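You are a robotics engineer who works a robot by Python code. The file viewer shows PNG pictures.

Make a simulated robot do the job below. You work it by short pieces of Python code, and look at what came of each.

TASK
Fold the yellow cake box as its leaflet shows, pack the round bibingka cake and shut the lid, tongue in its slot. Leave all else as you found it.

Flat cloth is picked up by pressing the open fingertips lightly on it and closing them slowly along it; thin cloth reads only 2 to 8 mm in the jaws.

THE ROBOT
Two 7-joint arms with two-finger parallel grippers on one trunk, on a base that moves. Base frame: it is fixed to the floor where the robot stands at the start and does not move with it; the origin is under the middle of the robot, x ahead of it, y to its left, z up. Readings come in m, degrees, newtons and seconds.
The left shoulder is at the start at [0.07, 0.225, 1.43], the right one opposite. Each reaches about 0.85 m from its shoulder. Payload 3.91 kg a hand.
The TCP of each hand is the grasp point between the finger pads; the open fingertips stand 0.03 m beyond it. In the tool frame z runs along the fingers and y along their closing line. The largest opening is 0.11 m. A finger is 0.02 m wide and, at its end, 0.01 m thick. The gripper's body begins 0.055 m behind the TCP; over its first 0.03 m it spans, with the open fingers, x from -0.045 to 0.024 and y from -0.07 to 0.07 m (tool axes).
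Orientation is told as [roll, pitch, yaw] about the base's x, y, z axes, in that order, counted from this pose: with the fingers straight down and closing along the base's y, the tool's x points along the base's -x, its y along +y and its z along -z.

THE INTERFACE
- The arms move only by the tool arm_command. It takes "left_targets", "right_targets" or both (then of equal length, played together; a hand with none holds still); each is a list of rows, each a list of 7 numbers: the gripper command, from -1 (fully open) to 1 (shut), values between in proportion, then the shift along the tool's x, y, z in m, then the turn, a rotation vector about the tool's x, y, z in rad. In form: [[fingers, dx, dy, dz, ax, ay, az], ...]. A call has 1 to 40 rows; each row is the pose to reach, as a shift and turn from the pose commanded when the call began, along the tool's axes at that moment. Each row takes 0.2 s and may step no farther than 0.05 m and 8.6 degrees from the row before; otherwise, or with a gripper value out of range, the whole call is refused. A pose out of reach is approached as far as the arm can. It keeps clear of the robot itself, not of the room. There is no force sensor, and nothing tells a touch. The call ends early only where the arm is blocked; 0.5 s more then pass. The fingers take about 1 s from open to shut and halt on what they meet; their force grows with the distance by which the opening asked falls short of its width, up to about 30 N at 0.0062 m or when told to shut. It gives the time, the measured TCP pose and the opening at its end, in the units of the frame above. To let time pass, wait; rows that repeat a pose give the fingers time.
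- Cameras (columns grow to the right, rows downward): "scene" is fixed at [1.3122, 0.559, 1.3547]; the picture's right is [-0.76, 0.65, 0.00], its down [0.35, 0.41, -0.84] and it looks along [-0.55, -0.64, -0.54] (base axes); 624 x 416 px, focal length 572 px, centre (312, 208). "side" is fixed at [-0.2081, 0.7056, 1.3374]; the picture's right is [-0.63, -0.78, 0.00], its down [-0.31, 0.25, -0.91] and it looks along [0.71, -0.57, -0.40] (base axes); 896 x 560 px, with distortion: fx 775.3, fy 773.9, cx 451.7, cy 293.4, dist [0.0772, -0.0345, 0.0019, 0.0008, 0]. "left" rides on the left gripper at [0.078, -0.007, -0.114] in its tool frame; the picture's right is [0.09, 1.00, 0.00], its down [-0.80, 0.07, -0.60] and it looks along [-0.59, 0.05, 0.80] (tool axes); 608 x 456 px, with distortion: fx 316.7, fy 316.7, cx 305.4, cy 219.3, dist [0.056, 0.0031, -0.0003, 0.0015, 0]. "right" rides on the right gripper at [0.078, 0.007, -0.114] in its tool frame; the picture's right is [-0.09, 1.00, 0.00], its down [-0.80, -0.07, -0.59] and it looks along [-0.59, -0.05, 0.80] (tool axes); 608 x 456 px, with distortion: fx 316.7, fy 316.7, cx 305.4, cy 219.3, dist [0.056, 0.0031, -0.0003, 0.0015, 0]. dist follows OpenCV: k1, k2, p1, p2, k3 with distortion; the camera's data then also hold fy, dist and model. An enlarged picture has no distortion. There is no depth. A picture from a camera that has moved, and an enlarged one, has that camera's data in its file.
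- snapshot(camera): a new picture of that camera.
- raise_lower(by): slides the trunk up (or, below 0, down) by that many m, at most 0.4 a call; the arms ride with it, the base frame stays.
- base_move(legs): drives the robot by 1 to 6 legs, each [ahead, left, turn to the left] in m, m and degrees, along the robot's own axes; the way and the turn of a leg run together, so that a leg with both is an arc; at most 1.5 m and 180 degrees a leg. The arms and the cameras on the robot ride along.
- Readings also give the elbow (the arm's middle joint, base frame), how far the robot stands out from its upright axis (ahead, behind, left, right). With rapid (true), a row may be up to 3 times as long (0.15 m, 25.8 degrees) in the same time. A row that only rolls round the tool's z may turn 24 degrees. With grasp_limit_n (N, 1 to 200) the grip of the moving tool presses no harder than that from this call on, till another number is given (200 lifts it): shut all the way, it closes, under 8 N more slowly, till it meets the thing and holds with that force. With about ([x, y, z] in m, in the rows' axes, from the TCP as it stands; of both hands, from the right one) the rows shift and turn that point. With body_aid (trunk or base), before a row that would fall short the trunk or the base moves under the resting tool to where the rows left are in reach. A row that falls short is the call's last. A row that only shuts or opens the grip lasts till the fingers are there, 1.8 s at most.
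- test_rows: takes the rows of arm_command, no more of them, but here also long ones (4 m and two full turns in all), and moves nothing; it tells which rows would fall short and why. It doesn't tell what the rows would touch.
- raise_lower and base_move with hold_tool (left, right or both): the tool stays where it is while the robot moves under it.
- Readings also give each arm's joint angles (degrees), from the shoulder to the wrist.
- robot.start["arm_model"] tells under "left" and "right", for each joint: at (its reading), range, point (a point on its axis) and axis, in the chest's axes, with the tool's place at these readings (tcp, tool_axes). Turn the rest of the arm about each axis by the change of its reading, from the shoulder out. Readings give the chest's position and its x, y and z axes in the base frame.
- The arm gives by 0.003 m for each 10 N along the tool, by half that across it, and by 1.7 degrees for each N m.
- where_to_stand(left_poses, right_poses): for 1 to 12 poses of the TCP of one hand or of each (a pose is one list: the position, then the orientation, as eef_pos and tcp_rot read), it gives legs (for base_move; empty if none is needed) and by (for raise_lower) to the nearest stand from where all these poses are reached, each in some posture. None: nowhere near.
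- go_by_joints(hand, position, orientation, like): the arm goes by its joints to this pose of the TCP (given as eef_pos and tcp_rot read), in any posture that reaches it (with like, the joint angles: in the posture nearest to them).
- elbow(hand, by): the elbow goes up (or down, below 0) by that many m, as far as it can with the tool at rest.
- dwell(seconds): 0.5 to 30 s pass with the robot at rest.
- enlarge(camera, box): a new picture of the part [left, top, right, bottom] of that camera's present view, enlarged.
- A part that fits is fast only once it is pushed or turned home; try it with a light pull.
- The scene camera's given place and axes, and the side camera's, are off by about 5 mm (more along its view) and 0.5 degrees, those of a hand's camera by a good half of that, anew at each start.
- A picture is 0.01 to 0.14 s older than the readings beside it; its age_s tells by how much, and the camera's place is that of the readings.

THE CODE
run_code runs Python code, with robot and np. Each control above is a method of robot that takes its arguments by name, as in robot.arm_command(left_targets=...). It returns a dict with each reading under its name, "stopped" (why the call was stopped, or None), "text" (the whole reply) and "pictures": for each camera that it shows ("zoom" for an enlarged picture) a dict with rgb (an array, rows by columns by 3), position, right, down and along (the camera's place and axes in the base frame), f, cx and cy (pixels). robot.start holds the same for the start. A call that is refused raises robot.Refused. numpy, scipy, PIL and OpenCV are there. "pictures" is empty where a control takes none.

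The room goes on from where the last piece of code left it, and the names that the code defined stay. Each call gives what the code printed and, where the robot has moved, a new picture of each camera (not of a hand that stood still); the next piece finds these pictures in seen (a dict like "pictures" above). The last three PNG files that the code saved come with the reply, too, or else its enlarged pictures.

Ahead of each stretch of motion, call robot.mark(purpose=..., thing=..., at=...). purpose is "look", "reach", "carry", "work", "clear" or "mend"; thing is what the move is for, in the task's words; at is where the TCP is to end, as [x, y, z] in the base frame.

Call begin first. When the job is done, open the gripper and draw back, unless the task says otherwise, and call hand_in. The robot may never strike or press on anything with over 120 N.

Request:
begin()

```text
The code runs in /workdir/runs/start0.
t: 0.0
left_eef_pos: [0.4263, 0.119, 0.9292]
left_tcp_rot: [0.0, 0.1, 0.0]
left_finger_gap: 0.1099
left_joint angles: [-2.0, 0.7, -16.8, 93.7, 0.9, -91.5, 15.9]
left_elbow: [0.0803, 0.2251, 1.1318]
right_eef_pos: [0.465, -0.2929, 0.9447]
right_tcp_rot: [0.0, 0.0, 0.0]
right_finger_gap: 0.1098
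right_joint angles: [3.2, 0.3, 10.6, 90.7, -4.1, -93.8, -6.6]
right_elbow: [0.1077, -0.2295, 1.133]
trunk travel left (down, up): [-0.926, 0.014]
robot x, y, heading: [-0.0023, -0.0016, -0.2]
stands out: [0.51, 0.265, 0.282, 0.362]
chest position: [0.0042, -0.0017, 1.4303]
chest axes: [[1.0, 0.0, -0.0029], [0.0, 1.0, 0.0005], [0.0029, -0.0005, 1.0]]
at 0 s; pictures: scene, right, left, side
```

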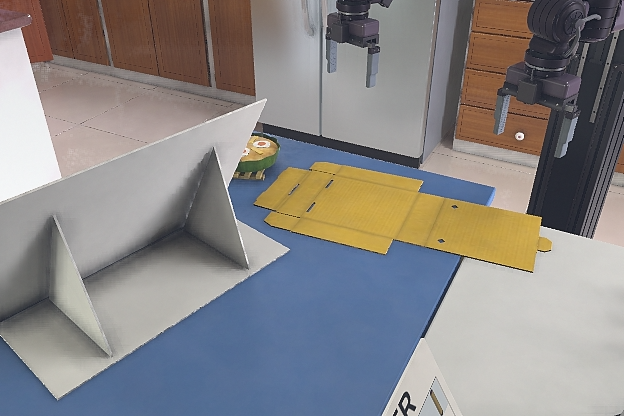

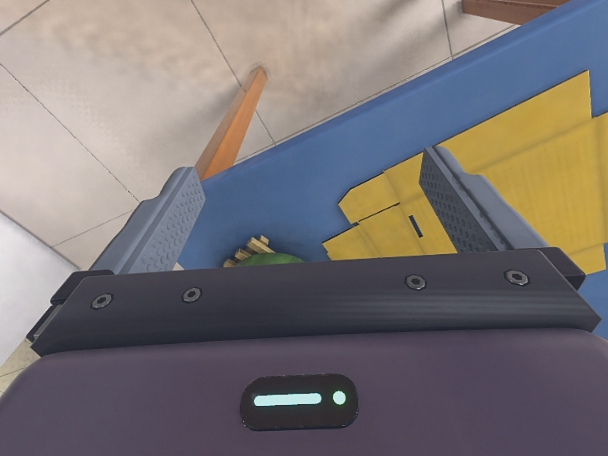

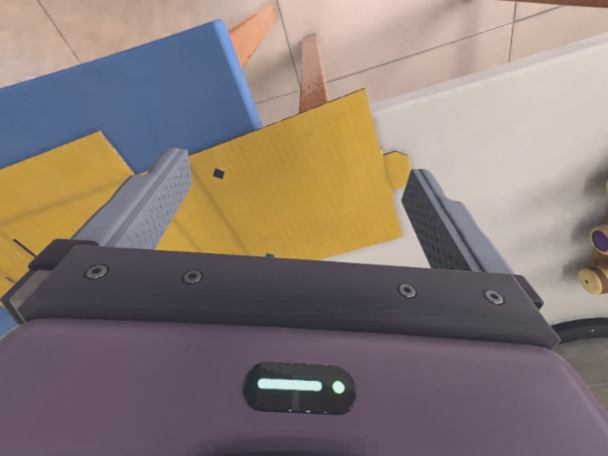

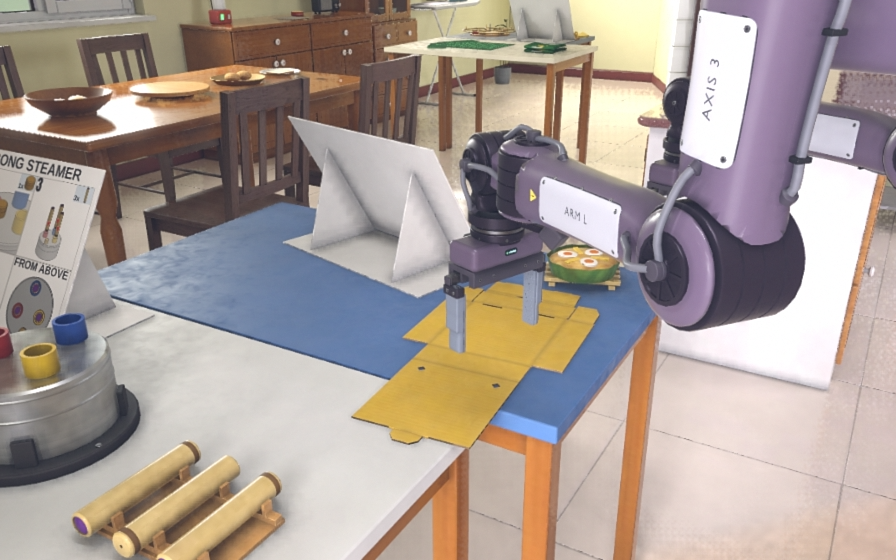

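```python
from PIL import Image
import json
print(robot.start.keys())
for k,v in robot.start.items():
    if k not in('pictures','text'): print(k, v)
for c,p in robot.start['pictures'].items():
    print(c,{k:v for k,v in p.items() if k!='rgb'})
def save(p,name):
    Image.fromarray(p['rgb']).save(name)
z=robot.enlarge(camera='scene',box=[220,120,420,270]); save(z['pictures']['zoom'],'a.png'); print({k:v for k,v in z['pictures']['zoom'].items() if k!='rgb'}, z['pictures']['zoom']['rgb'].shape)
z=robot.enlarge(camera='scene',box=[370,150,570,300]); save(z['pictures']['zoom'],'b.png')
z=robot.enlarge(camera='side',box=[340,220,660,460]); save(z['pictures']['zoom'],'c.png')
```

```text
dict_keys(['stopped', 'text', 't', 'left_eef_pos', 'left_tcp_rot', 'left_finger_gap', 'left_joint angles', 'left_elbow', 'right_eef_pos', 'right_tcp_rot', 'right_finger_gap', 'right_joint angles', 'right_elbow', 'trunk travel left (down, up)', 'robot x, y, heading', 'stands out', 'chest position', 'chest axes', 'pictures', 'arm_model'])
stopped None
t 0.0
left_eef_pos [0.4263, 0.119, 0.9292]
left_tcp_rot [0.0, 0.1, 0.0]
left_finger_gap 0.1099
left_joint angles [-2.0, 0.7, -16.8, 93.7, 0.9, -91.5, 15.9]
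left_elbow [0.0803, 0.2251, 1.1318]
right_eef_pos [0.465, -0.2929, 0.9447]
right_tcp_rot [0.0, 0.0, 0.0]
right_finger_gap 0.1098
right_joint angles [3.2, 0.3, 10.6, 90.7, -4.1, -93.8, -6.6]
right_elbow [0.1077, -0.2295, 1.133]
trunk travel left (down, up) [-0.926, 0.014]
robot x, y, heading [-0.0023, -0.0016, -0.2]
stands out [0.51, 0.265, 0.282, 0.362]
chest position [0.0042, -0.0017, 1.4303]
chest axes [[1.0, 0.0, -0.0029], [0.0, 1.0, 0.0005], [0.0029, -0.0005, 1.0]]
arm_model {'left': {'at': [-1.99, 0.66, -16.82, 93.74, 0.95, -91.54, 15.89], 'range': [[-66.0, 170.0], [-23.0, 147.0], [-147.0, 147.0], [2.0, 144.0], [-84.0, 84.0], [-115.0, 115.0], [-172.0, 172.0]], 'point': [[0.0658, 0.1557, 0.0003], [0.0658, 0.2257, 0.0003], [0.0629, 0.2267, -0.0897], [0.0754, 0.2232, -0.3002], [0.3486, 0.1405, -0.3112], [0.4207, 0.12, -0.3089], [0.421, 0.12, -0.3639]], 'axis': [[0.0, -1.0, 0.0005], [0.9995, 0.0, -0.0319], [0.0319, -0.011, 0.9994], [-0.2897, -0.9571, -0.0013], [-0.0306, 0.0079, 0.9995], [-0.2738, -0.9618, -0.0008], [-0.0048, 0.0006, 1.0]], 'slides': [False, False, False, False, False, False, False], 'tcp': [0.4216, 0.1199, -0.4989], 'tool_axes': [[-1.0, 0.0, -0.0048], [0.0, 1.0, -0.0006], [0.0048, -0.0006, -1.0]]}, 'right': {'at': [3.21, 0.31, 10.62, 90.65, -4.05, -93.77, -6.57], 'range': [[-66.0, 170.0], [-23.0, 147.0], [-147.0, 147.0], [2.0, 144.0], [-84.0, 84.0], [-115.0, 115.0], [-172.0, 172.0]], 'point': [[0.0658, -0.1543, 0.0005], [0.0658, -0.2243, 0.0005], [0.0711, -0.2248, -0.0893], [0.1031, -0.2298, -0.2978], [0.3839, -0.2824, -0.2977], [0.4582, -0.291, -0.2924], [0.4585, -0.291, -0.3474]], 'axis': [[0.0, -1.0, 0.0005], [-0.9983, 0.0, -0.0589], [0.0589, -0.006, -0.9982], [-0.1842, -0.9829, -0.005], [0.07, -0.0081, -0.9975], [-0.1145, -0.9934, 0.0], [0.0048, -0.0005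, -1.0]], 'slides': [False, False, False, False, False, False, False], 'tcp': [0.4591, -0.2911, -0.4824], 'tool_axes': [[-1.0, 0.0001, -0.0048], [0.0001, 1.0, -0.0005], [0.0048, -0.0005, -1.0]]}}
scene {'position': array([1.3122, 0.559 , 1.3547]), 'right': array([-0.7581,  0.6522,  0.    ]), 'down': array([ 0.3546,  0.4122, -0.8393]), 'along': array([-0.5473, -0.6362, -0.5437]), 'f': 571.5, 'cx': 312.0, 'cy': 208.0, 'age_s': 0.098}
right {'position': array([ 0.3868, -0.2848,  1.0583]), 'right': array([8.710e-02, 9.962e-01, 5.000e-04]), 'down': array([ 0.8014, -0.0703,  0.5939]), 'along': array([ 0.5917, -0.0513, -0.8046]), 'f': 316.7, 'cx': 305.4, 'cy': 219.3, 'fy': 316.7, 'dist': array([ 0.056 ,  0.0031, -0.0003,  0.0015,  0.    ]), 'model': 'radial', 'age_s': 0.042}
left {'position': array([0.3481, 0.1114, 1.0429]), 'right': array([-8.840e-02,  9.961e-01,  5.000e-04]), 'down': array([0.8018, 0.0708, 0.5933]), 'along': array([ 0.5909,  0.0528, -0.805 ]), 'f': 316.7, 'cx': 305.4, 'cy': 219.3, 'fy': 316.7, 'dist': array([ 0.056 ,  0.0031, -0.0003,  0.0015,  0.    ]), 'model': 'radial', 'age_s': 0.043}
side {'position': array([-0.2081,  0.7056,  1.3374]), 'right': array([-0.6271, -0.779 ,  0.    ]), 'down': array([-0.3149,  0.2535, -0.9147]), 'along': array([ 0.7125, -0.5736, -0.4042]), 'f': 775.3, 'cx': 451.7, 'cy': 293.4, 'fy': 773.9, 'dist': array([ 0.0772, -0.0345,  0.0019,  0.0008,  0.    ]), 'model': 'radial', 'age_s': 0.093}
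{'position': array([1.3122, 0.559 , 1.3547]), 'right': array([-0.7581,  0.6522,  0.    ]), 'down': array([ 0.3546,  0.4122, -0.8393]), 'along': array([-0.5473, -0.6362, -0.5437]), 'f': 1584.9, 'cx': 289.8, 'cy': 244.1, 'age_s': 0.098} (416, 624, 3)
at 0 s; pictures: a.png, b.png, c.png
```

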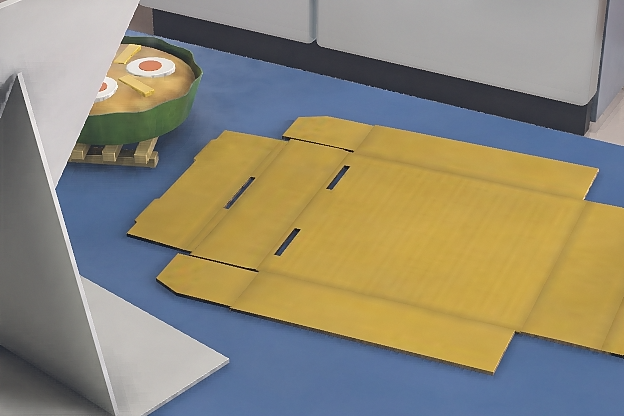

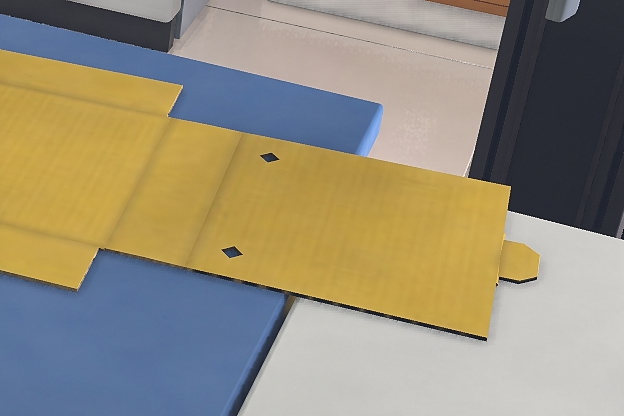

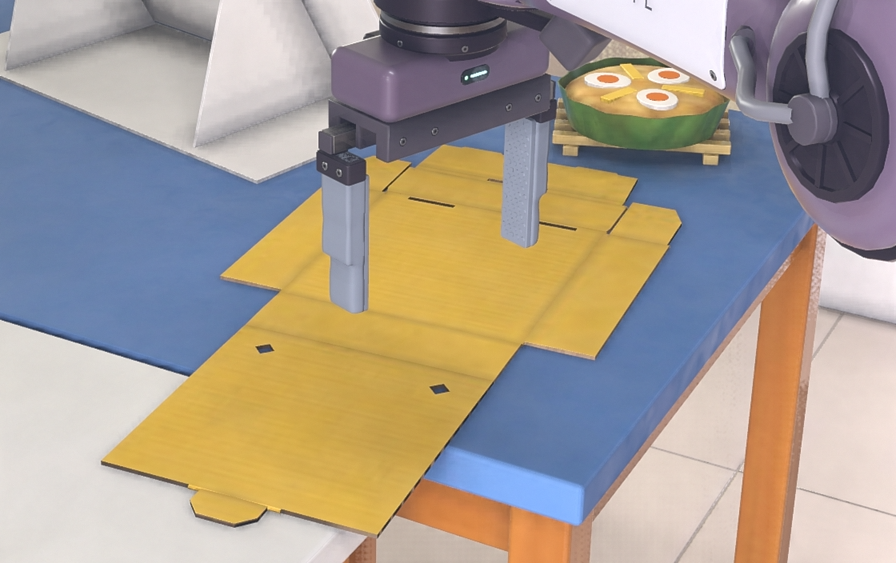

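```python
import cv2
from scipy.spatial.transform import Rotation as Rot
np.set_printoptions(precision=4,suppress=True,linewidth=160)
def camK(p):
    return np.array([[p['f'],0,p['cx']],[0,p.get('fy',p['f']),p['cy']],[0,0,1.]])
def ray(p,uv):
    uv=np.array(uv,float)
    if 'dist' in p and p['dist'] is not None:
        n=cv2.undistortPoints(uv.reshape(1,1,2),camK(p),np.array(p['dist'],float)).ravel()
    else:
        n=np.array([(uv[0]-p['cx'])/p['f'],(uv[1]-p['cy'])/p.get('fy',p['f'])])
    d=n[0]*np.array(p['right'])+n[1]*np.array(p['down'])+np.array(p['along'])
    return np.array(p['position'],float), d/np.linalg.norm(d)
def onz(p,uv,z):
    o,d=ray(p,uv); return o+d*(z-o[2])/d[2]
def tri(*obs):
    A=np.zeros((3,3));b=np.zeros(3);rs=[]
    for p,uv in obs:
        o,d=ray(p,uv);M=np.eye(3)-np.outer(d,d);A+=M;b+=M@o;rs.append((o,M))
    x=np.linalg.solve(A,b)
    return x,[round(float(np.linalg.norm(M@(x-o))),4) for o,M in rs]
def proj(p,X):
    X=np.atleast_2d(np.array(X,float))-np.array(p['position'])
    C=np.stack([X@np.array(p['right']),X@np.array(p['down']),X@np.array(p['along'])],1)
    dist=np.array(p['dist'],float) if 'dist' in p and p['dist'] is not None else np.zeros(5)
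    uv,_=cv2.projectPoints(C,np.zeros(3),np.zeros(3),camK(p),dist)
    return uv.reshape(-1,2)
P0=robot.start['pictures']
za=robot.enlarge(camera='scene',box=[220,120,420,270])['pictures']['zoom']
zb=robot.enlarge(camera='scene',box=[370,150,570,300])['pictures']['zoom']
zc=robot.enlarge(camera='side',box=[340,220,660,460])['pictures']['zoom']
print(zc['rgb'].shape)
print('lid corner far',tri((zb,(488,336)),(zc,(102,462))))
print('lid corner near',tri((zb,(511,186)),(zc,(377,532))))
print('diamond far',tri((zb,(231,252)),(zc,(264,348))))
print('diamond near',tri((zb,(269,157)),(zc,(439,389))))
print('side far back',tri((za,(495,372)),(zc,(221,275))))
print('side near back',tri((za,(599,169)),(zc,(596,356))))
print('inner near',tri((za,(224,131)),(zc,(637,178))))
print('stand base corner',tri((za,(229,360)),(zc,(258,181))))
print('leaflet top corner',tri((P0['scene'],(266,99)),(P0['side'],(436,152))))
for uv in [(290,249),(57,398),(0,333)]: print(onz(P0['scene'],uv,0.74))
for uv in [(289,117),(436,152)]: print(ray(P0['side'],uv))
```

```text
(563, 896, 3)
lid corner far (array([0.5699, 0.2488, 0.7636]), [0.0032, 0.0032])
lid corner near (array([0.417 , 0.172 , 0.7642]), [0.0021, 0.0021])
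diamond far (array([0.618 , 0.0976, 0.7639]), [0.0025, 0.0025])
diamond near (array([0.5099, 0.0441, 0.7634]), [0.0024, 0.0024])
side far back (array([0.7179, 0.0606, 0.7642]), [0.0018, 0.0018])
side near back (array([ 0.4775, -0.0599,  0.7629]), [0.0012, 0.0012])
inner near (array([ 0.6512, -0.2867,  0.763 ]), [0.0008, 0.0008])
stand base corner (array([ 0.8319, -0.0557,  0.763 ]), [0.0017, 0.0017])
leaflet top corner (array([ 0.8354, -0.1007,  1.0227]), [0.0019, 0.0019])
[ 0.8107 -0.084   0.74  ]
[ 1.2441 -0.0314  0.74  ]
[ 1.265  -0.2035  0.74  ]
(array([-0.2081,  0.7056,  1.3374]), array([ 0.8742, -0.4477, -0.188 ]))
(array([-0.2081,  0.7056,  1.3374]), array([ 0.7698, -0.5941, -0.2334]))
at 0 s; pictures: 005_zoom.png, 006_zoom.png, 007_zoom.png
```

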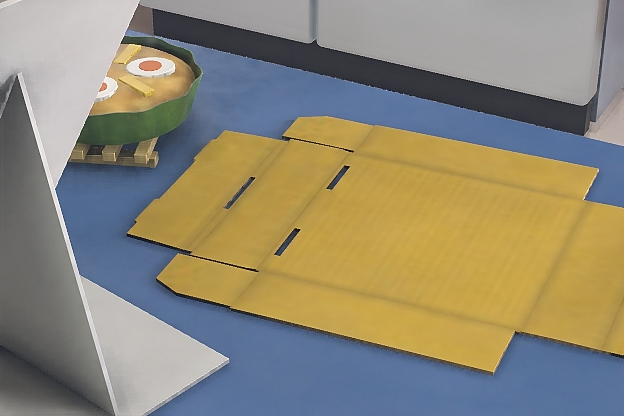

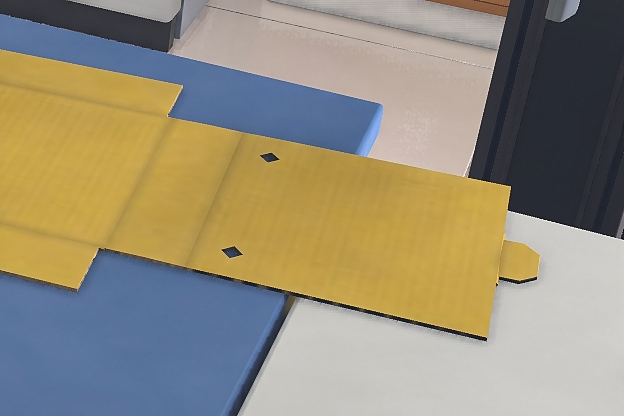

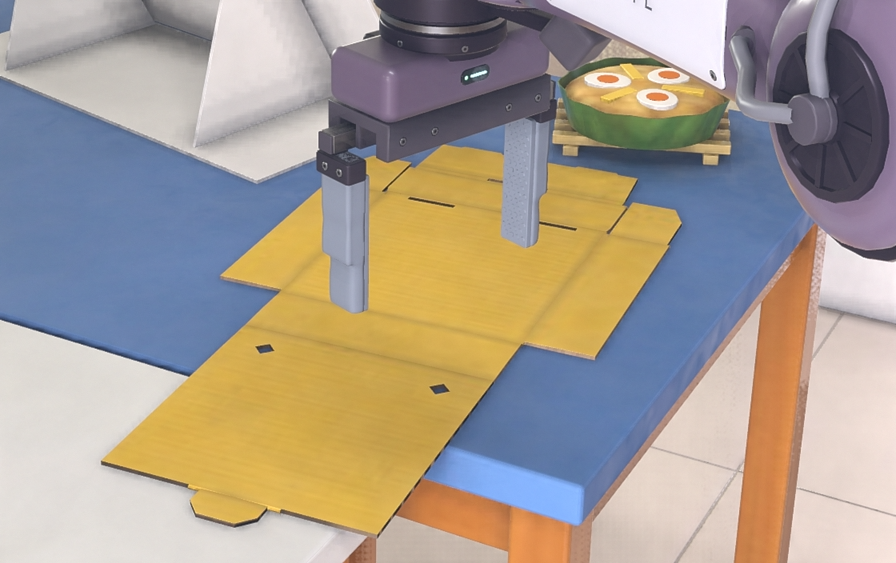

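```python
from PIL import ImageDraw
def rect(p,org,ex,ey,w,h,res):
    # image: columns along ex, rows along ey
    u,v=np.meshgrid(np.arange(int(w/res)),np.arange(int(h/res)))
    X=np.array(org)+u.reshape(-1,1)*res*np.array(ex)+v.reshape(-1,1)*res*np.array(ey)
    Xc=X-np.array(p['position'])
    C=np.stack([Xc@np.array(p['right']),Xc@np.array(p['down']),Xc@np.array(p['along'])],1)
    x=C[:,0]/C[:,2];y=C[:,1]/C[:,2]
    if 'dist' in p and p['dist'] is not None:
        k1,k2,p1,p2,k3=p['dist'];r2=x*x+y*y;f=1+k1*r2+k2*r2*r2+k3*r2**3
        x,y=x*f+2*p1*x*y+p2*(r2+2*x*x),y*f+p1*(r2+2*y*y)+2*p2*x*y
    mu=(x*p['f']+p['cx']).reshape(u.shape).astype(np.float32);mv=(y*p.get('fy',p['f'])+p['cy']).reshape(u.shape).astype(np.float32)
    mu[(C[:,2]<=0).reshape(u.shape)]=-10
    return cv2.remap(np.ascontiguousarray(p['rgb']),mu,mv,cv2.INTER_CUBIC)
def top(p,z=0.763,x1=1.3,y1=0.5,w=1.2,h=1.1,res=0.001,grid=0.1):
    im=Image.fromarray(rect(p,[x1,y1,z],[0,-1,0],[-1,0,0],w,h,res));d=ImageDraw.Draw(im)
    for x in np.arange(np.ceil((x1-h)/grid)*grid,x1,grid):
        r=(x1-x)/res;d.line([(0,r),(im.size[0],r)],fill=(255,0,0),width=1);d.text((2,r),'x%.2f'%x,fill=(255,255,255))
    for y in np.arange(np.ceil((y1-w)/grid)*grid,y1,grid):
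        c=(y1-y)/res;d.line([(c,0),(c,im.size[1])],fill=(255,0,0),width=1);d.text((c+2,2),'y%.2f'%y,fill=(255,255,255))
    return im
top(P0['scene']).save('a.png');top(P0['side']).save('b.png')
```

```text
at 0 s; pictures: a.png, b.png
```

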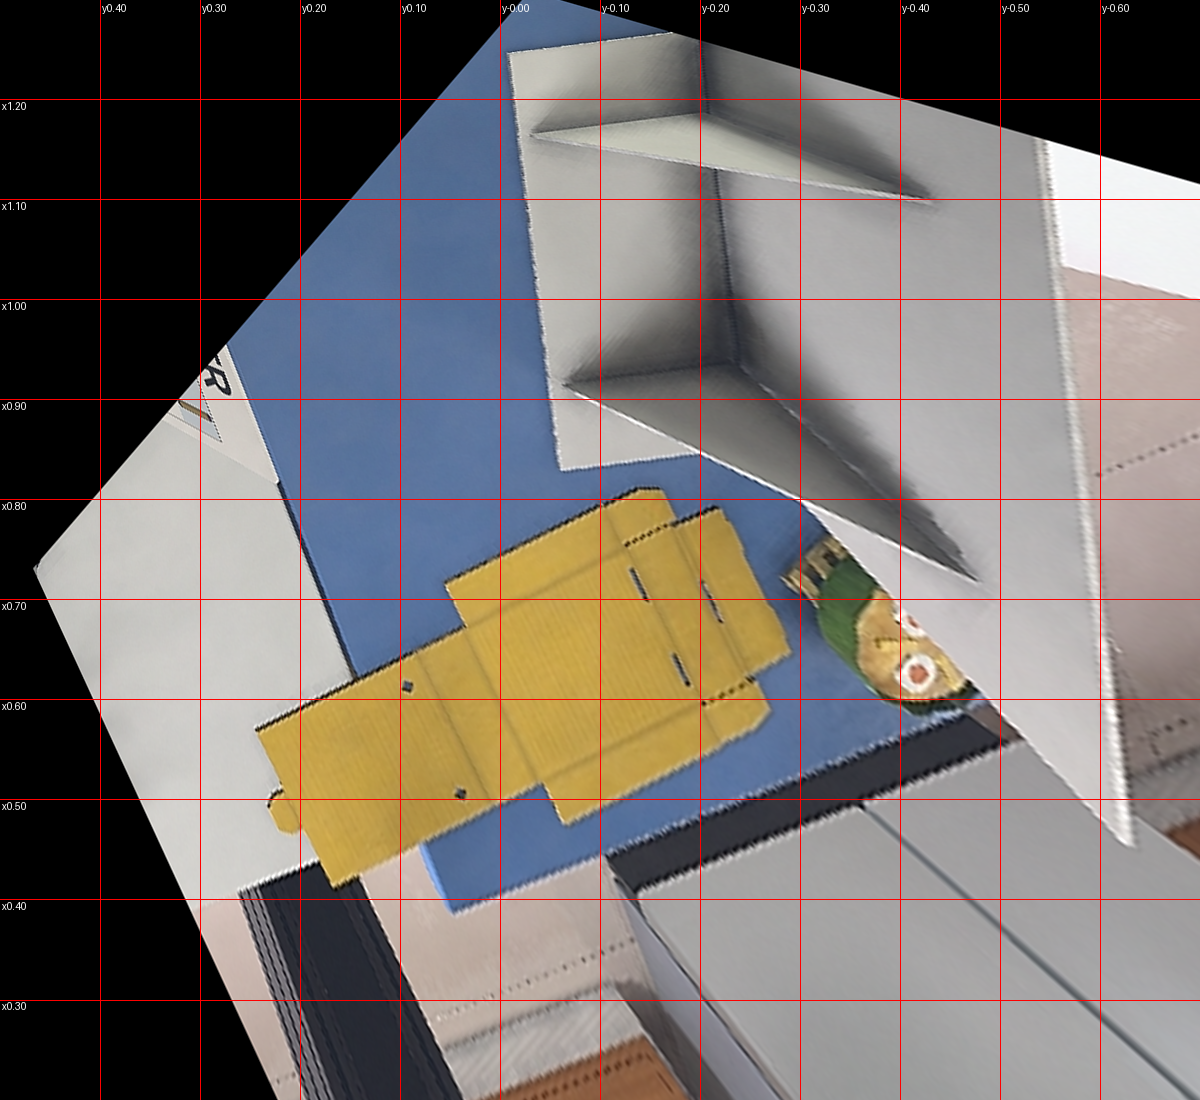

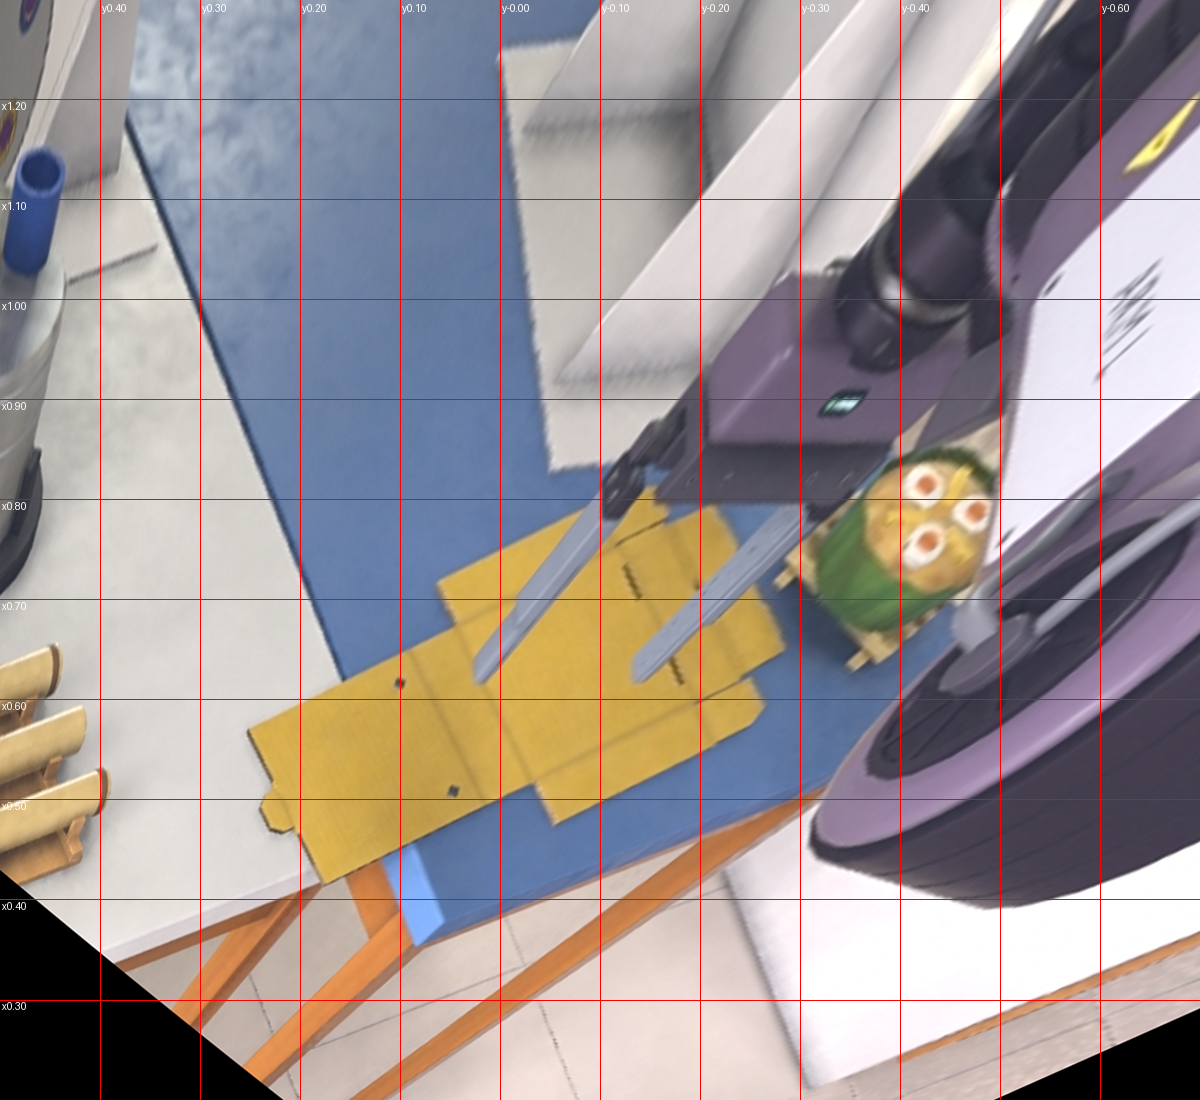

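```python
RD=np.diag([-1.,1,-1])
def rpy2R(r): return Rot.from_euler('xyz',r,degrees=True).as_matrix()@RD
def R2rpy(R): return Rot.from_matrix(R@RD).as_euler('xyz',degrees=True)
def unit(v): v=np.array(v,float); return v/np.linalg.norm(v)
last=dict(robot.start)
cmd={h:[np.array(last[h+'_eef_pos'],float),rpy2R(last[h+'_tcp_rot']),-1.0] for h in('left','right')}
def gap2g(gap): return float(np.clip(1-2*gap/0.11,-1,1))
def sync(h=None):
    for k in (('left','right') if h is None else (h,)):
        cmd[k][0]=np.array(last[k+'_eef_pos'],float);cmd[k][1]=rpy2R(last[k+'_tcp_rot'])
def slerp(R0,R1,s): return R0@Rot.from_rotvec(Rot.from_matrix(R0.T@R1).as_rotvec()*s).as_matrix()
def ang(R0,R1): return np.degrees(np.linalg.norm(Rot.from_matrix(R0.T@R1).as_rotvec()))
def seg(a,b,step=0.04,dang=7.5,n=None):
    if n is None: n=max(1,int(np.ceil(max(np.linalg.norm(np.array(b[0])-a[0])/step,ang(a[1],b[1])/dang)-1e-6)))
    return [[np.array(a[0])+(np.array(b[0])-a[0])*s,slerp(a[1],b[1],s),a[2]+(b[2]-a[2])*s] for s in np.arange(1,n+1)/n]
def rows_of(h,poses,base=None):
    p0,R0,_=base or cmd[h]
    return [[float(np.clip(g,-1,1))]+[float(v) for v in R0.T@(np.array(p)-p0)]+[float(v) for v in Rot.from_matrix(R0.T@R).as_rotvec()] for p,R,g in poses]
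def report(r):
    print('t',r.get('t'),'stopped',r.get('stopped'))
    for h in('left','right'):
        if h+'_eef_pos' in r:
            print(h,np.array(r[h+'_eef_pos']),r[h+'_tcp_rot'],'gap',r[h+'_finger_gap'],'err mm',np.round((np.array(r[h+'_eef_pos'])-cmd[h][0])*1000,1),'deg',round(ang(rpy2R(r[h+'_tcp_rot']),cmd[h][1]),1),r[h+'_joint angles'])
def play(L=None,Rr=None,quiet=False,**kw):
    global last
    L=list(L) if L else None; Rr=list(Rr) if Rr else None
    n=max(len(L or []),len(Rr or []))
    if L: L+= [L[-1]]*(n-len(L))
    if Rr: Rr+= [Rr[-1]]*(n-len(Rr))
    for i in range(0,n,40):
        a=dict(kw)
        if L: a['left_targets']=rows_of('left',L[i:i+40])
        if Rr: a['right_targets']=rows_of('right',Rr[i:i+40])
        r=robot.arm_command(**a); last.update(r)
        if L: cmd['left']=[np.array(L[i:i+40][-1][0]),L[i:i+40][-1][1],L[i:i+40][-1][2]]
        if Rr: cmd['right']=[np.array(Rr[i:i+40][-1][0]),Rr[i:i+40][-1][1],Rr[i:i+40][-1][2]]
        if r['stopped']:
            print('STOPPED',r['text']); report(r); return r
    if not quiet: report(r)
    return r
def test(L=None,Rr=None):
    a={}
    if L: a['left_targets']=rows_of('left',L)
    if Rr: a['right_targets']=rows_of('right',Rr)
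    r=robot.test_rows(**a); print(r['text']); return r
print('counter foot',onz(P0['side'],(830,388),0),onz(P0['side'],(660,357),0),onz(P0['side'],(845,360),0))
print('counter top',tri((P0['side'],(640,117)),(P0['scene'],(27,22))))
print('table corners',onz(P0['side'],(558,430),0.76),onz(P0['side'],(660,312),0.76),onz(P0['side'],(278,202),0.76))
print('cake',tri((za,(151,66)),(zc,(657,97))),tri((za,(98,88)),(zc,(607,79))))
def Rdir(yaw,tilt):  # fingers tilted ahead by tilt from straight down, heading yaw
    return rpy2R([0,-tilt,yaw])
Rl=Rdir(38,42); print(Rl)
camp=np.array([0.62,-0.47,1.13]); tcp=camp-Rl@np.array([0.078,0.007,-0.114]); print(tcp)
test(Rr=seg(cmd['right'],[tcp,Rl,-1]))
```

```text
counter foot [ 0.7667 -1.6809 -0.    ] [ 1.2431 -1.4198  0.    ] [ 0.8313 -1.9081  0.    ]
counter top (array([ 0.9563, -0.8064,  0.9955]), [0.0214, 0.0214])
table corners [0.3763 0.0561 0.76  ] [ 0.5206 -0.3458  0.76  ] [ 1.5243 -0.131   0.76  ]
cake (array([ 0.6807, -0.3376,  0.809 ]), [0.0009, 0.0009]) (array([ 0.7322, -0.3345,  0.8092]), [0.0004, 0.0004])
[[-0.5856 -0.6157  0.5273]
 [-0.4575  0.788   0.412 ]
 [-0.6691  0.     -0.7431]]
[ 0.7301 -0.3929  1.0975]
every row is in reach
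at 0 s; pictures: scene, side
```

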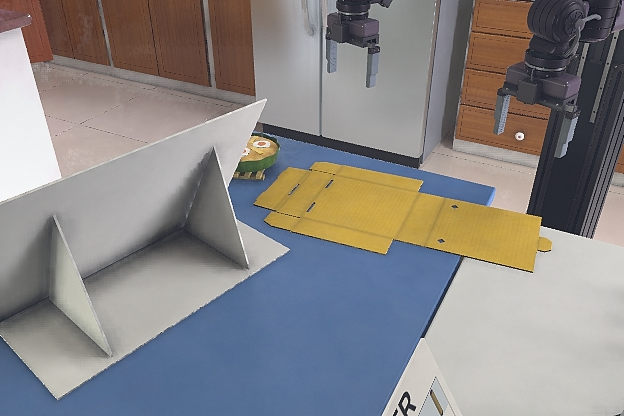

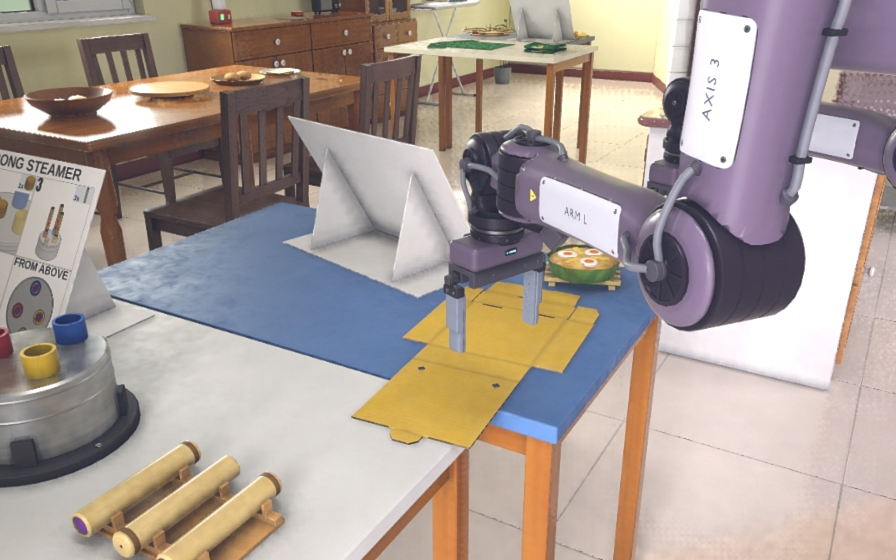

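```python
def handcam(h,p,R):
    c=dict(P0[h]); R0=rpy2R(robot.start[h+'_tcp_rot']); p0=np.array(robot.start[h+'_eef_pos'])
    c['position']=p+R@R0.T@(c['position']-p0)
    for k in('right','down','along'): c[k]=R@R0.T@np.array(c[k])
    return c
LF=np.array([(0.835,-0.10,1.02),(1.25,-0.05,1.02),(1.27,-0.2,0.765),(0.853,-0.25,0.765)])
for yaw,tilt,camp in[(38,42,(0.62,-0.47,1.13)),(42,40,(0.62,-0.48,1.13)),(45,40,(0.64,-0.50,1.13))]:
    Rl=Rdir(yaw,tilt);tcp=np.array(camp)-Rl@np.array([0.078,0.007,-0.114])
    print(tcp,proj(handcam('right',tcp,Rl),LF).round())
```

```text
[ 0.7301 -0.3929  1.0975] [[446. 188.]
 [299. 239.]
 [235. 130.]
 [329. -33.]]
[ 0.7235 -0.3962  1.0928] [[426. 204.]
 [281. 251.]
 [219. 142.]
 [318.  -6.]]
[ 0.739  -0.4109  1.0928] [[429. 205.]
 [276. 251.]
 [214. 139.]
 [327.  -7.]]
at 0 s; pictures: none, as the robot has not moved
```

```python
yaw,tilt,camp=41,40.5,(0.57,-0.50,1.14)
Rl=Rdir(yaw,tilt);tcp=np.array(camp)-Rl@np.array([0.078,0.007,-0.114])
print(tcp,proj(handcam('right',tcp,Rl),LF).round())
robot.mark(purpose='look',thing='leaflet of the cake box',at=[float(v) for v in tcp])
r=play(Rr=seg(cmd['right'],[tcp,Rl,-1]))
z=robot.enlarge(camera='right',box=[170,0,470,260])['pictures']['zoom']
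Image.fromarray(z['rgb'][::-1,::-1]).save('a.png')
```

```text
[ 0.6752 -0.4178  1.104 ] [[407. 205.]
 [282. 247.]
 [223. 146.]
 [309.  19.]]
t 2.9 stopped None
left [0.4263 0.1185 0.9291] [0.1, 0.1, 0.0] gap 0.1099 err mm [ 0.  -0.5 -0.1] deg 0.1 [-2.1, 0.7, -16.9, 93.9, 1.0, -91.6, 15.9]
right [ 0.6727 -0.4161  1.1044] [0.0, -40.5, 40.8] gap 0.1098 err mm [-2.5  1.7  0.4] deg 0.2 [50.6, 5.2, 58.5, 52.8, -31.6, -87.1, -57.5]
at 3 s; pictures: scene, right, side, a.png
```

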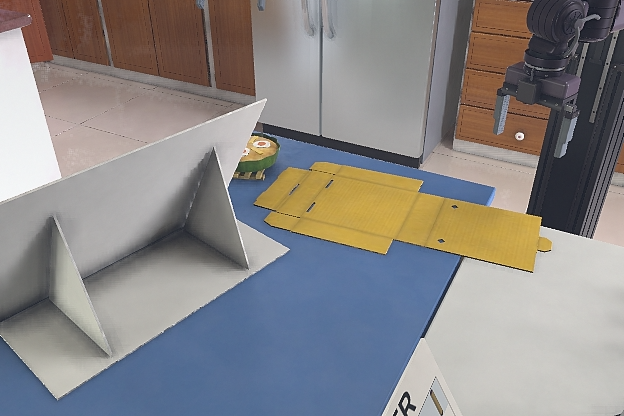

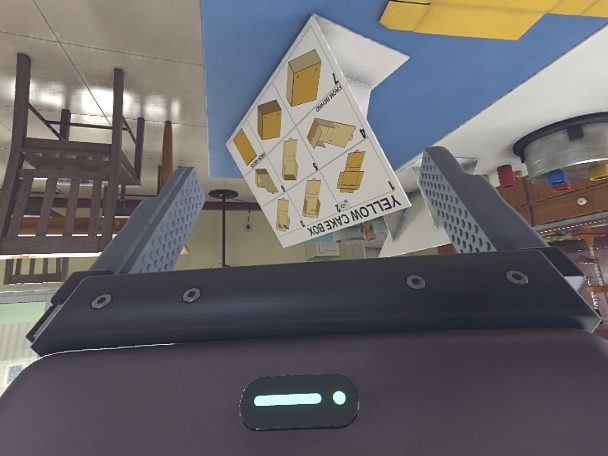

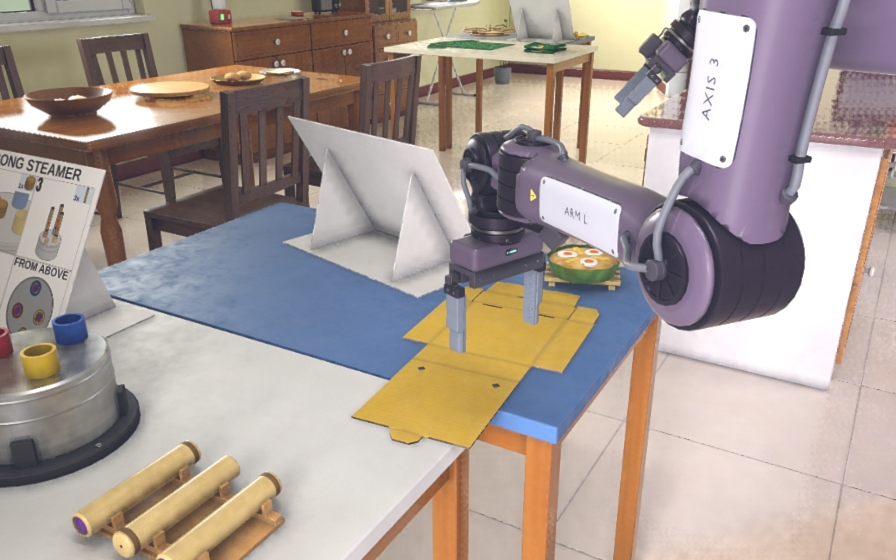

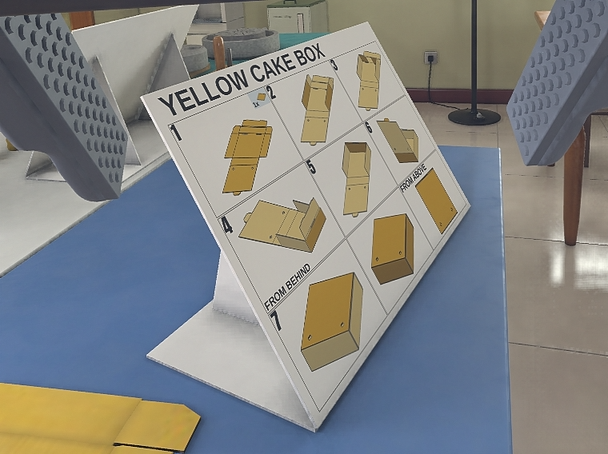

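```python
zz=z; H,W=zz['rgb'].shape[:2]
cor=[(W-1-u,H-1-v) for u,v in[(141,97),(367,22),(470,206),(316,430)]]
rays=[ray(zz,c) for c in cor]
# parallelogram from four rays
o=rays[0][0];D=np.array([d for _,d in rays])
A=np.stack([D[0],-D[1],D[2],-D[3]],1);s=np.linalg.svd(A)[2][-1];s=s/s[0]
Q=o+D*s[:,None]*(0.765-o[2])/(D[3,2]*s[3]);print(Q)
ex=Q[1]-Q[0];ey=Q[3]-Q[0];print(np.linalg.norm(ex),np.linalg.norm(ey),unit(ex)@unit(ey))
def mosaic(camname,full,org,ex,ey,w,h,res,tile=(100,75)):
    cs=np.array([np.array(org)+a*w*np.array(ex)+b*h*np.array(ey) for a in(0,1) for b in(0,1)])
    uv=proj(full,cs);H,W=full['rgb'].shape[:2]
    u0,v0=np.maximum(uv.min(0)-3,0);u1,v1=np.minimum(uv.max(0)+3,[W,H])
    out=None
    for u in np.arange(u0,u1,tile[0]-8):
        for v in np.arange(v0,v1,tile[1]-8):
            uu=int(min(u,W-tile[0]));vv=int(min(v,H-tile[1]))
            t=robot.enlarge(camera=camname,box=[uu,vv,uu+tile[0],vv+tile[1]])['pictures']['zoom']
            im=rect(t,org,ex,ey,w,h,res);m=dict(t);mm=np.zeros_like(t['rgb']);mm[4:-4,4:-4]=255;m['rgb']=mm
            m=rect(m,org,ex,ey,w,h,res)[...,0]>250
            if out is None: out=np.zeros_like(im)
            out[m]=im[m]
    return out
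full=robot.snapshot(camera='right')['pictures']['right']
leaf=mosaic('right',full,Q[0],unit(ex),unit(ey),np.linalg.norm(ex),np.linalg.norm(ey),0.0003)
Image.fromarray(leaf).save('a.png')
h,w=leaf.shape[:2]
Image.fromarray(leaf[int(h*.1):int(h*.72),:w//2+30]).resize((1200,1000),Image.LANCZOS).save('b.png')
Image.fromarray(leaf[int(h*.1):int(h*.72),w//2-230:]).resize((1400,950),Image.LANCZOS).save('c.png')
```

```text
[[ 0.8287 -0.1006  1.0219]
 [ 1.2453 -0.0489  1.0185]
 [ 1.2605 -0.1991  0.7616]
 [ 0.8439 -0.2508  0.765 ]]
0.4198002313467871 0.2979854782873046 -0.004551852519134024
at 3 s; pictures: a.png, b.png, c.png
```

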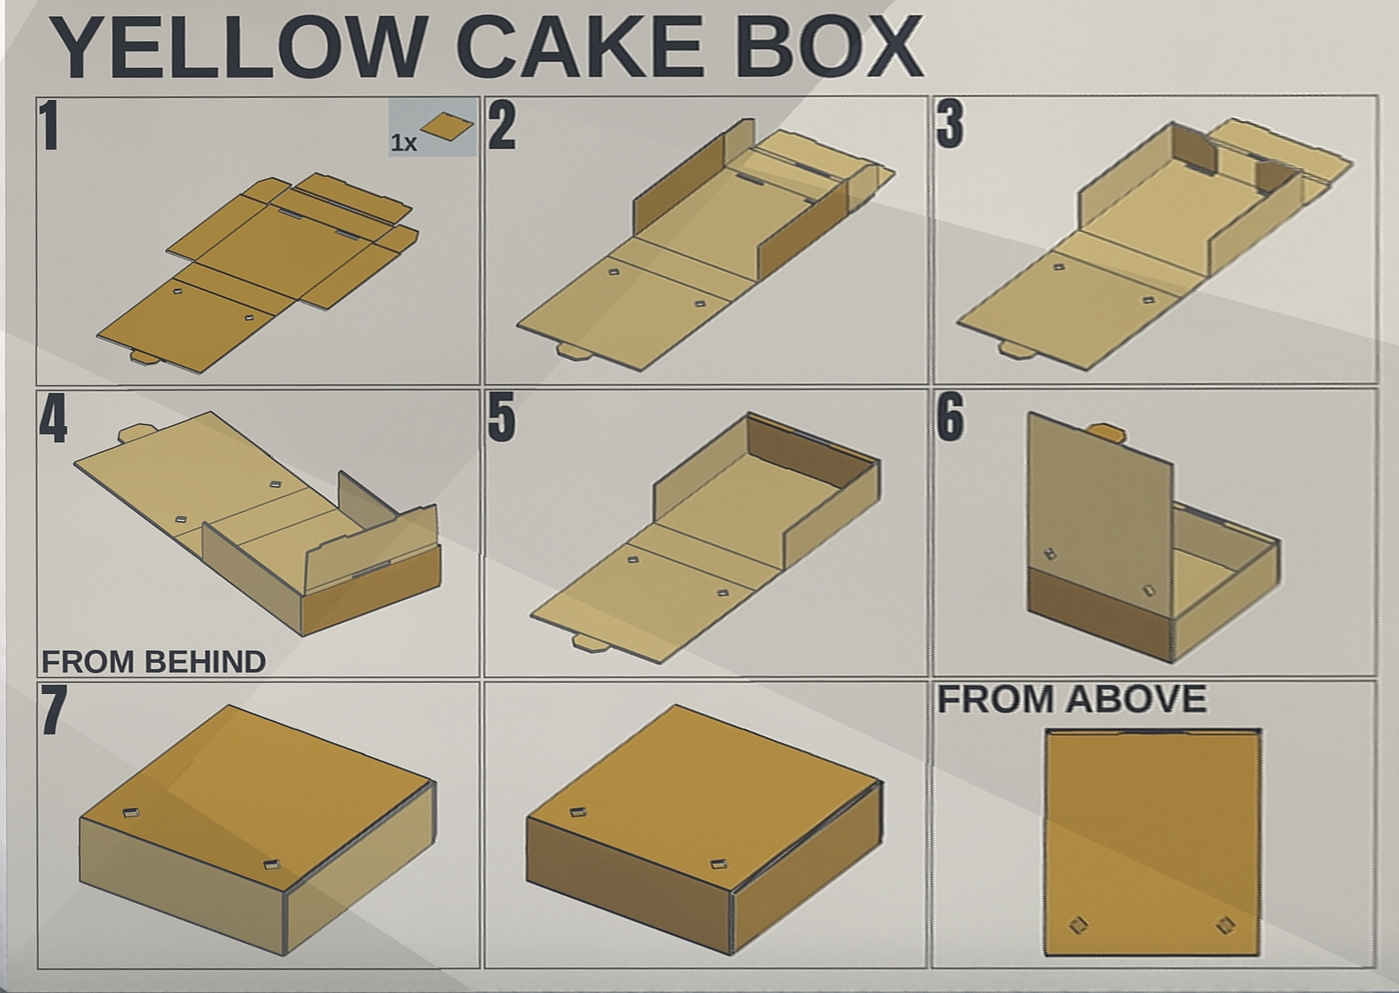

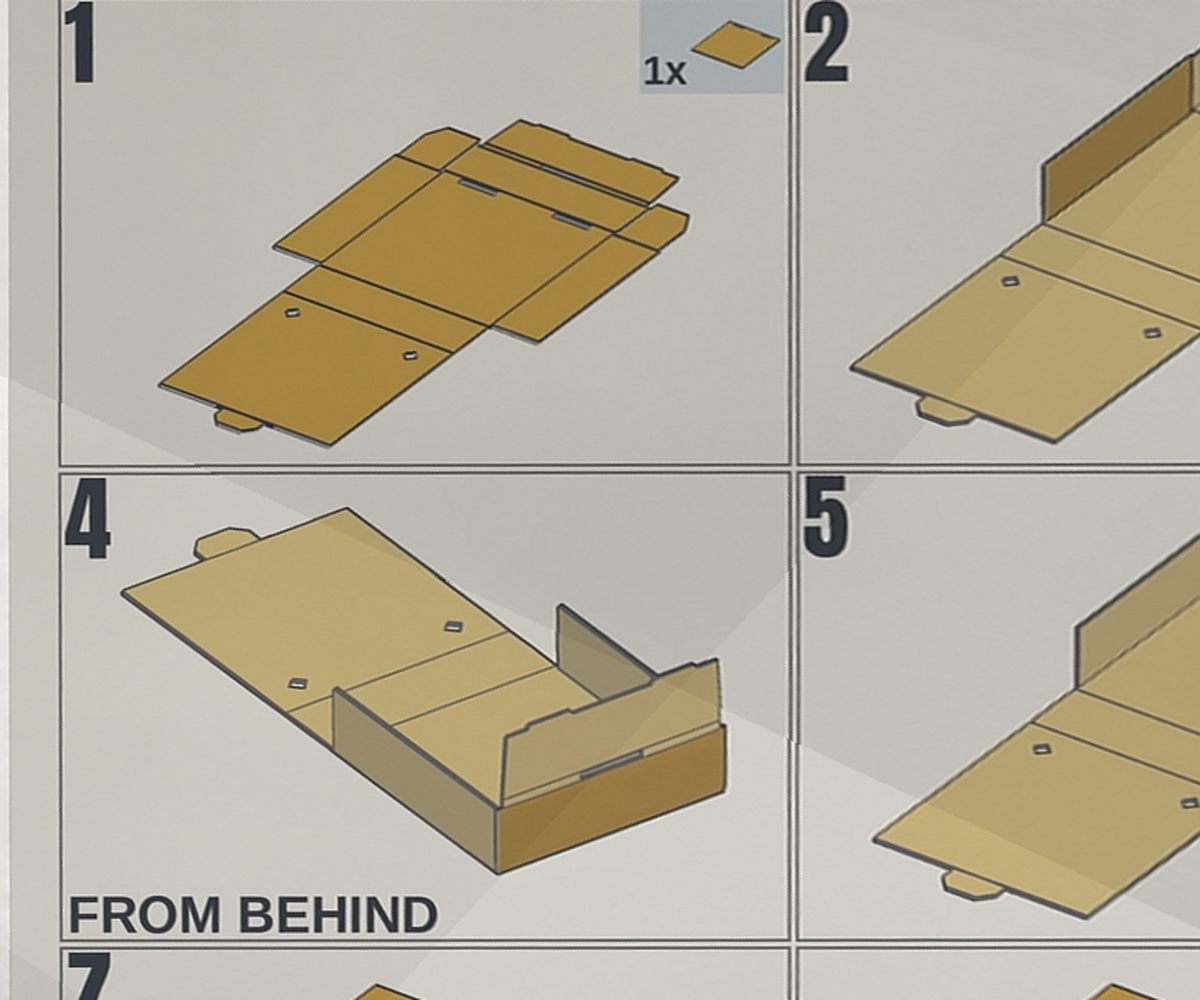

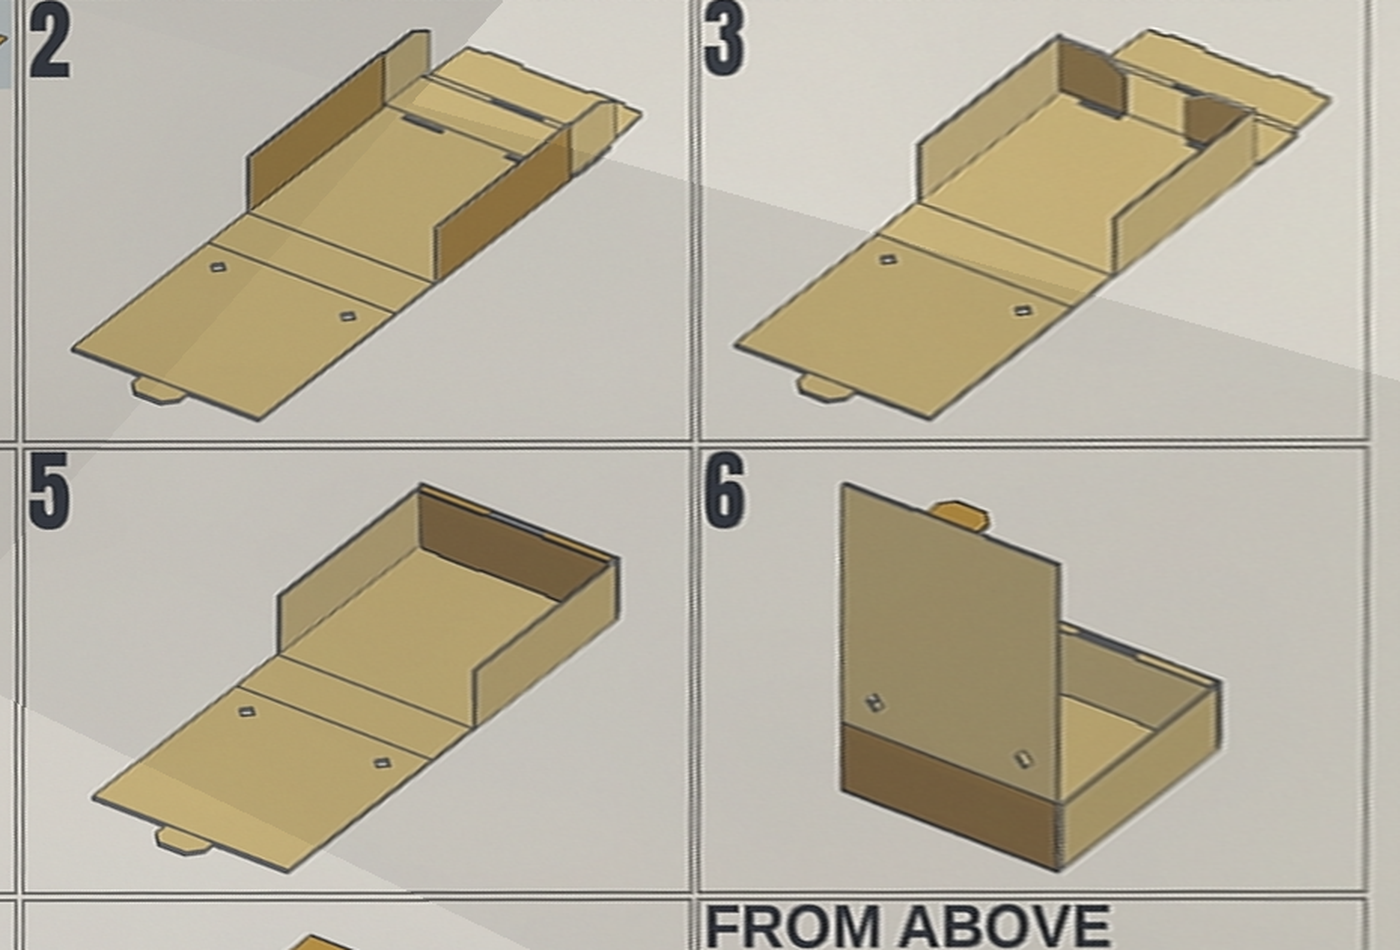

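```python
Image.fromarray(leaf).save('leaf.png')
th=np.radians(26.6)
V=np.array([np.cos(th),np.sin(th),0]);U=np.array([np.sin(th),-np.cos(th),0]);Z=np.array([0,0,1.])
O=np.array([0.596,-0.0005,0.763])
def gridim(arr,u0,v1,res,step=0.02,lab=True):
    im=Image.fromarray(arr);d=ImageDraw.Draw(im,'RGBA');w,h=im.size
    for u in np.arange(np.ceil(u0/step)*step,u0+w*res,step):
        c=(u-u0)/res;d.line([(c,0),(c,h)],fill=(255,0,0,70));d.text((c+2,2),'%d'%round(u*1000),fill=(255,255,255))
    for v in np.arange(np.floor(v1/step)*step,v1-h*res,-step):
        c=(v1-v)/res;d.line([(0,c),(w,c)],fill=(255,0,0,70));d.text((2,c),'%d'%round(v*1000),fill=(255,255,255))
    return im
S=robot.snapshot(camera='scene')['pictures']['scene'];Sd=robot.snapshot(camera='side')['pictures']['side']
m1=mosaic('scene',S,O-0.28*U+0.16*V,U,-V,0.6,0.32,0.0004,tile=(104,69))
m2=mosaic('side',Sd,O-0.28*U+0.16*V,U,-V,0.6,0.32,0.0004,tile=(149,93))
gridim(m1,-0.28,0.16,0.0004).save('a.png');gridim(m2,-0.28,0.16,0.0004).save('b.png')
```

```text
at 3 s; pictures: leaf.png, a.png, b.png
```

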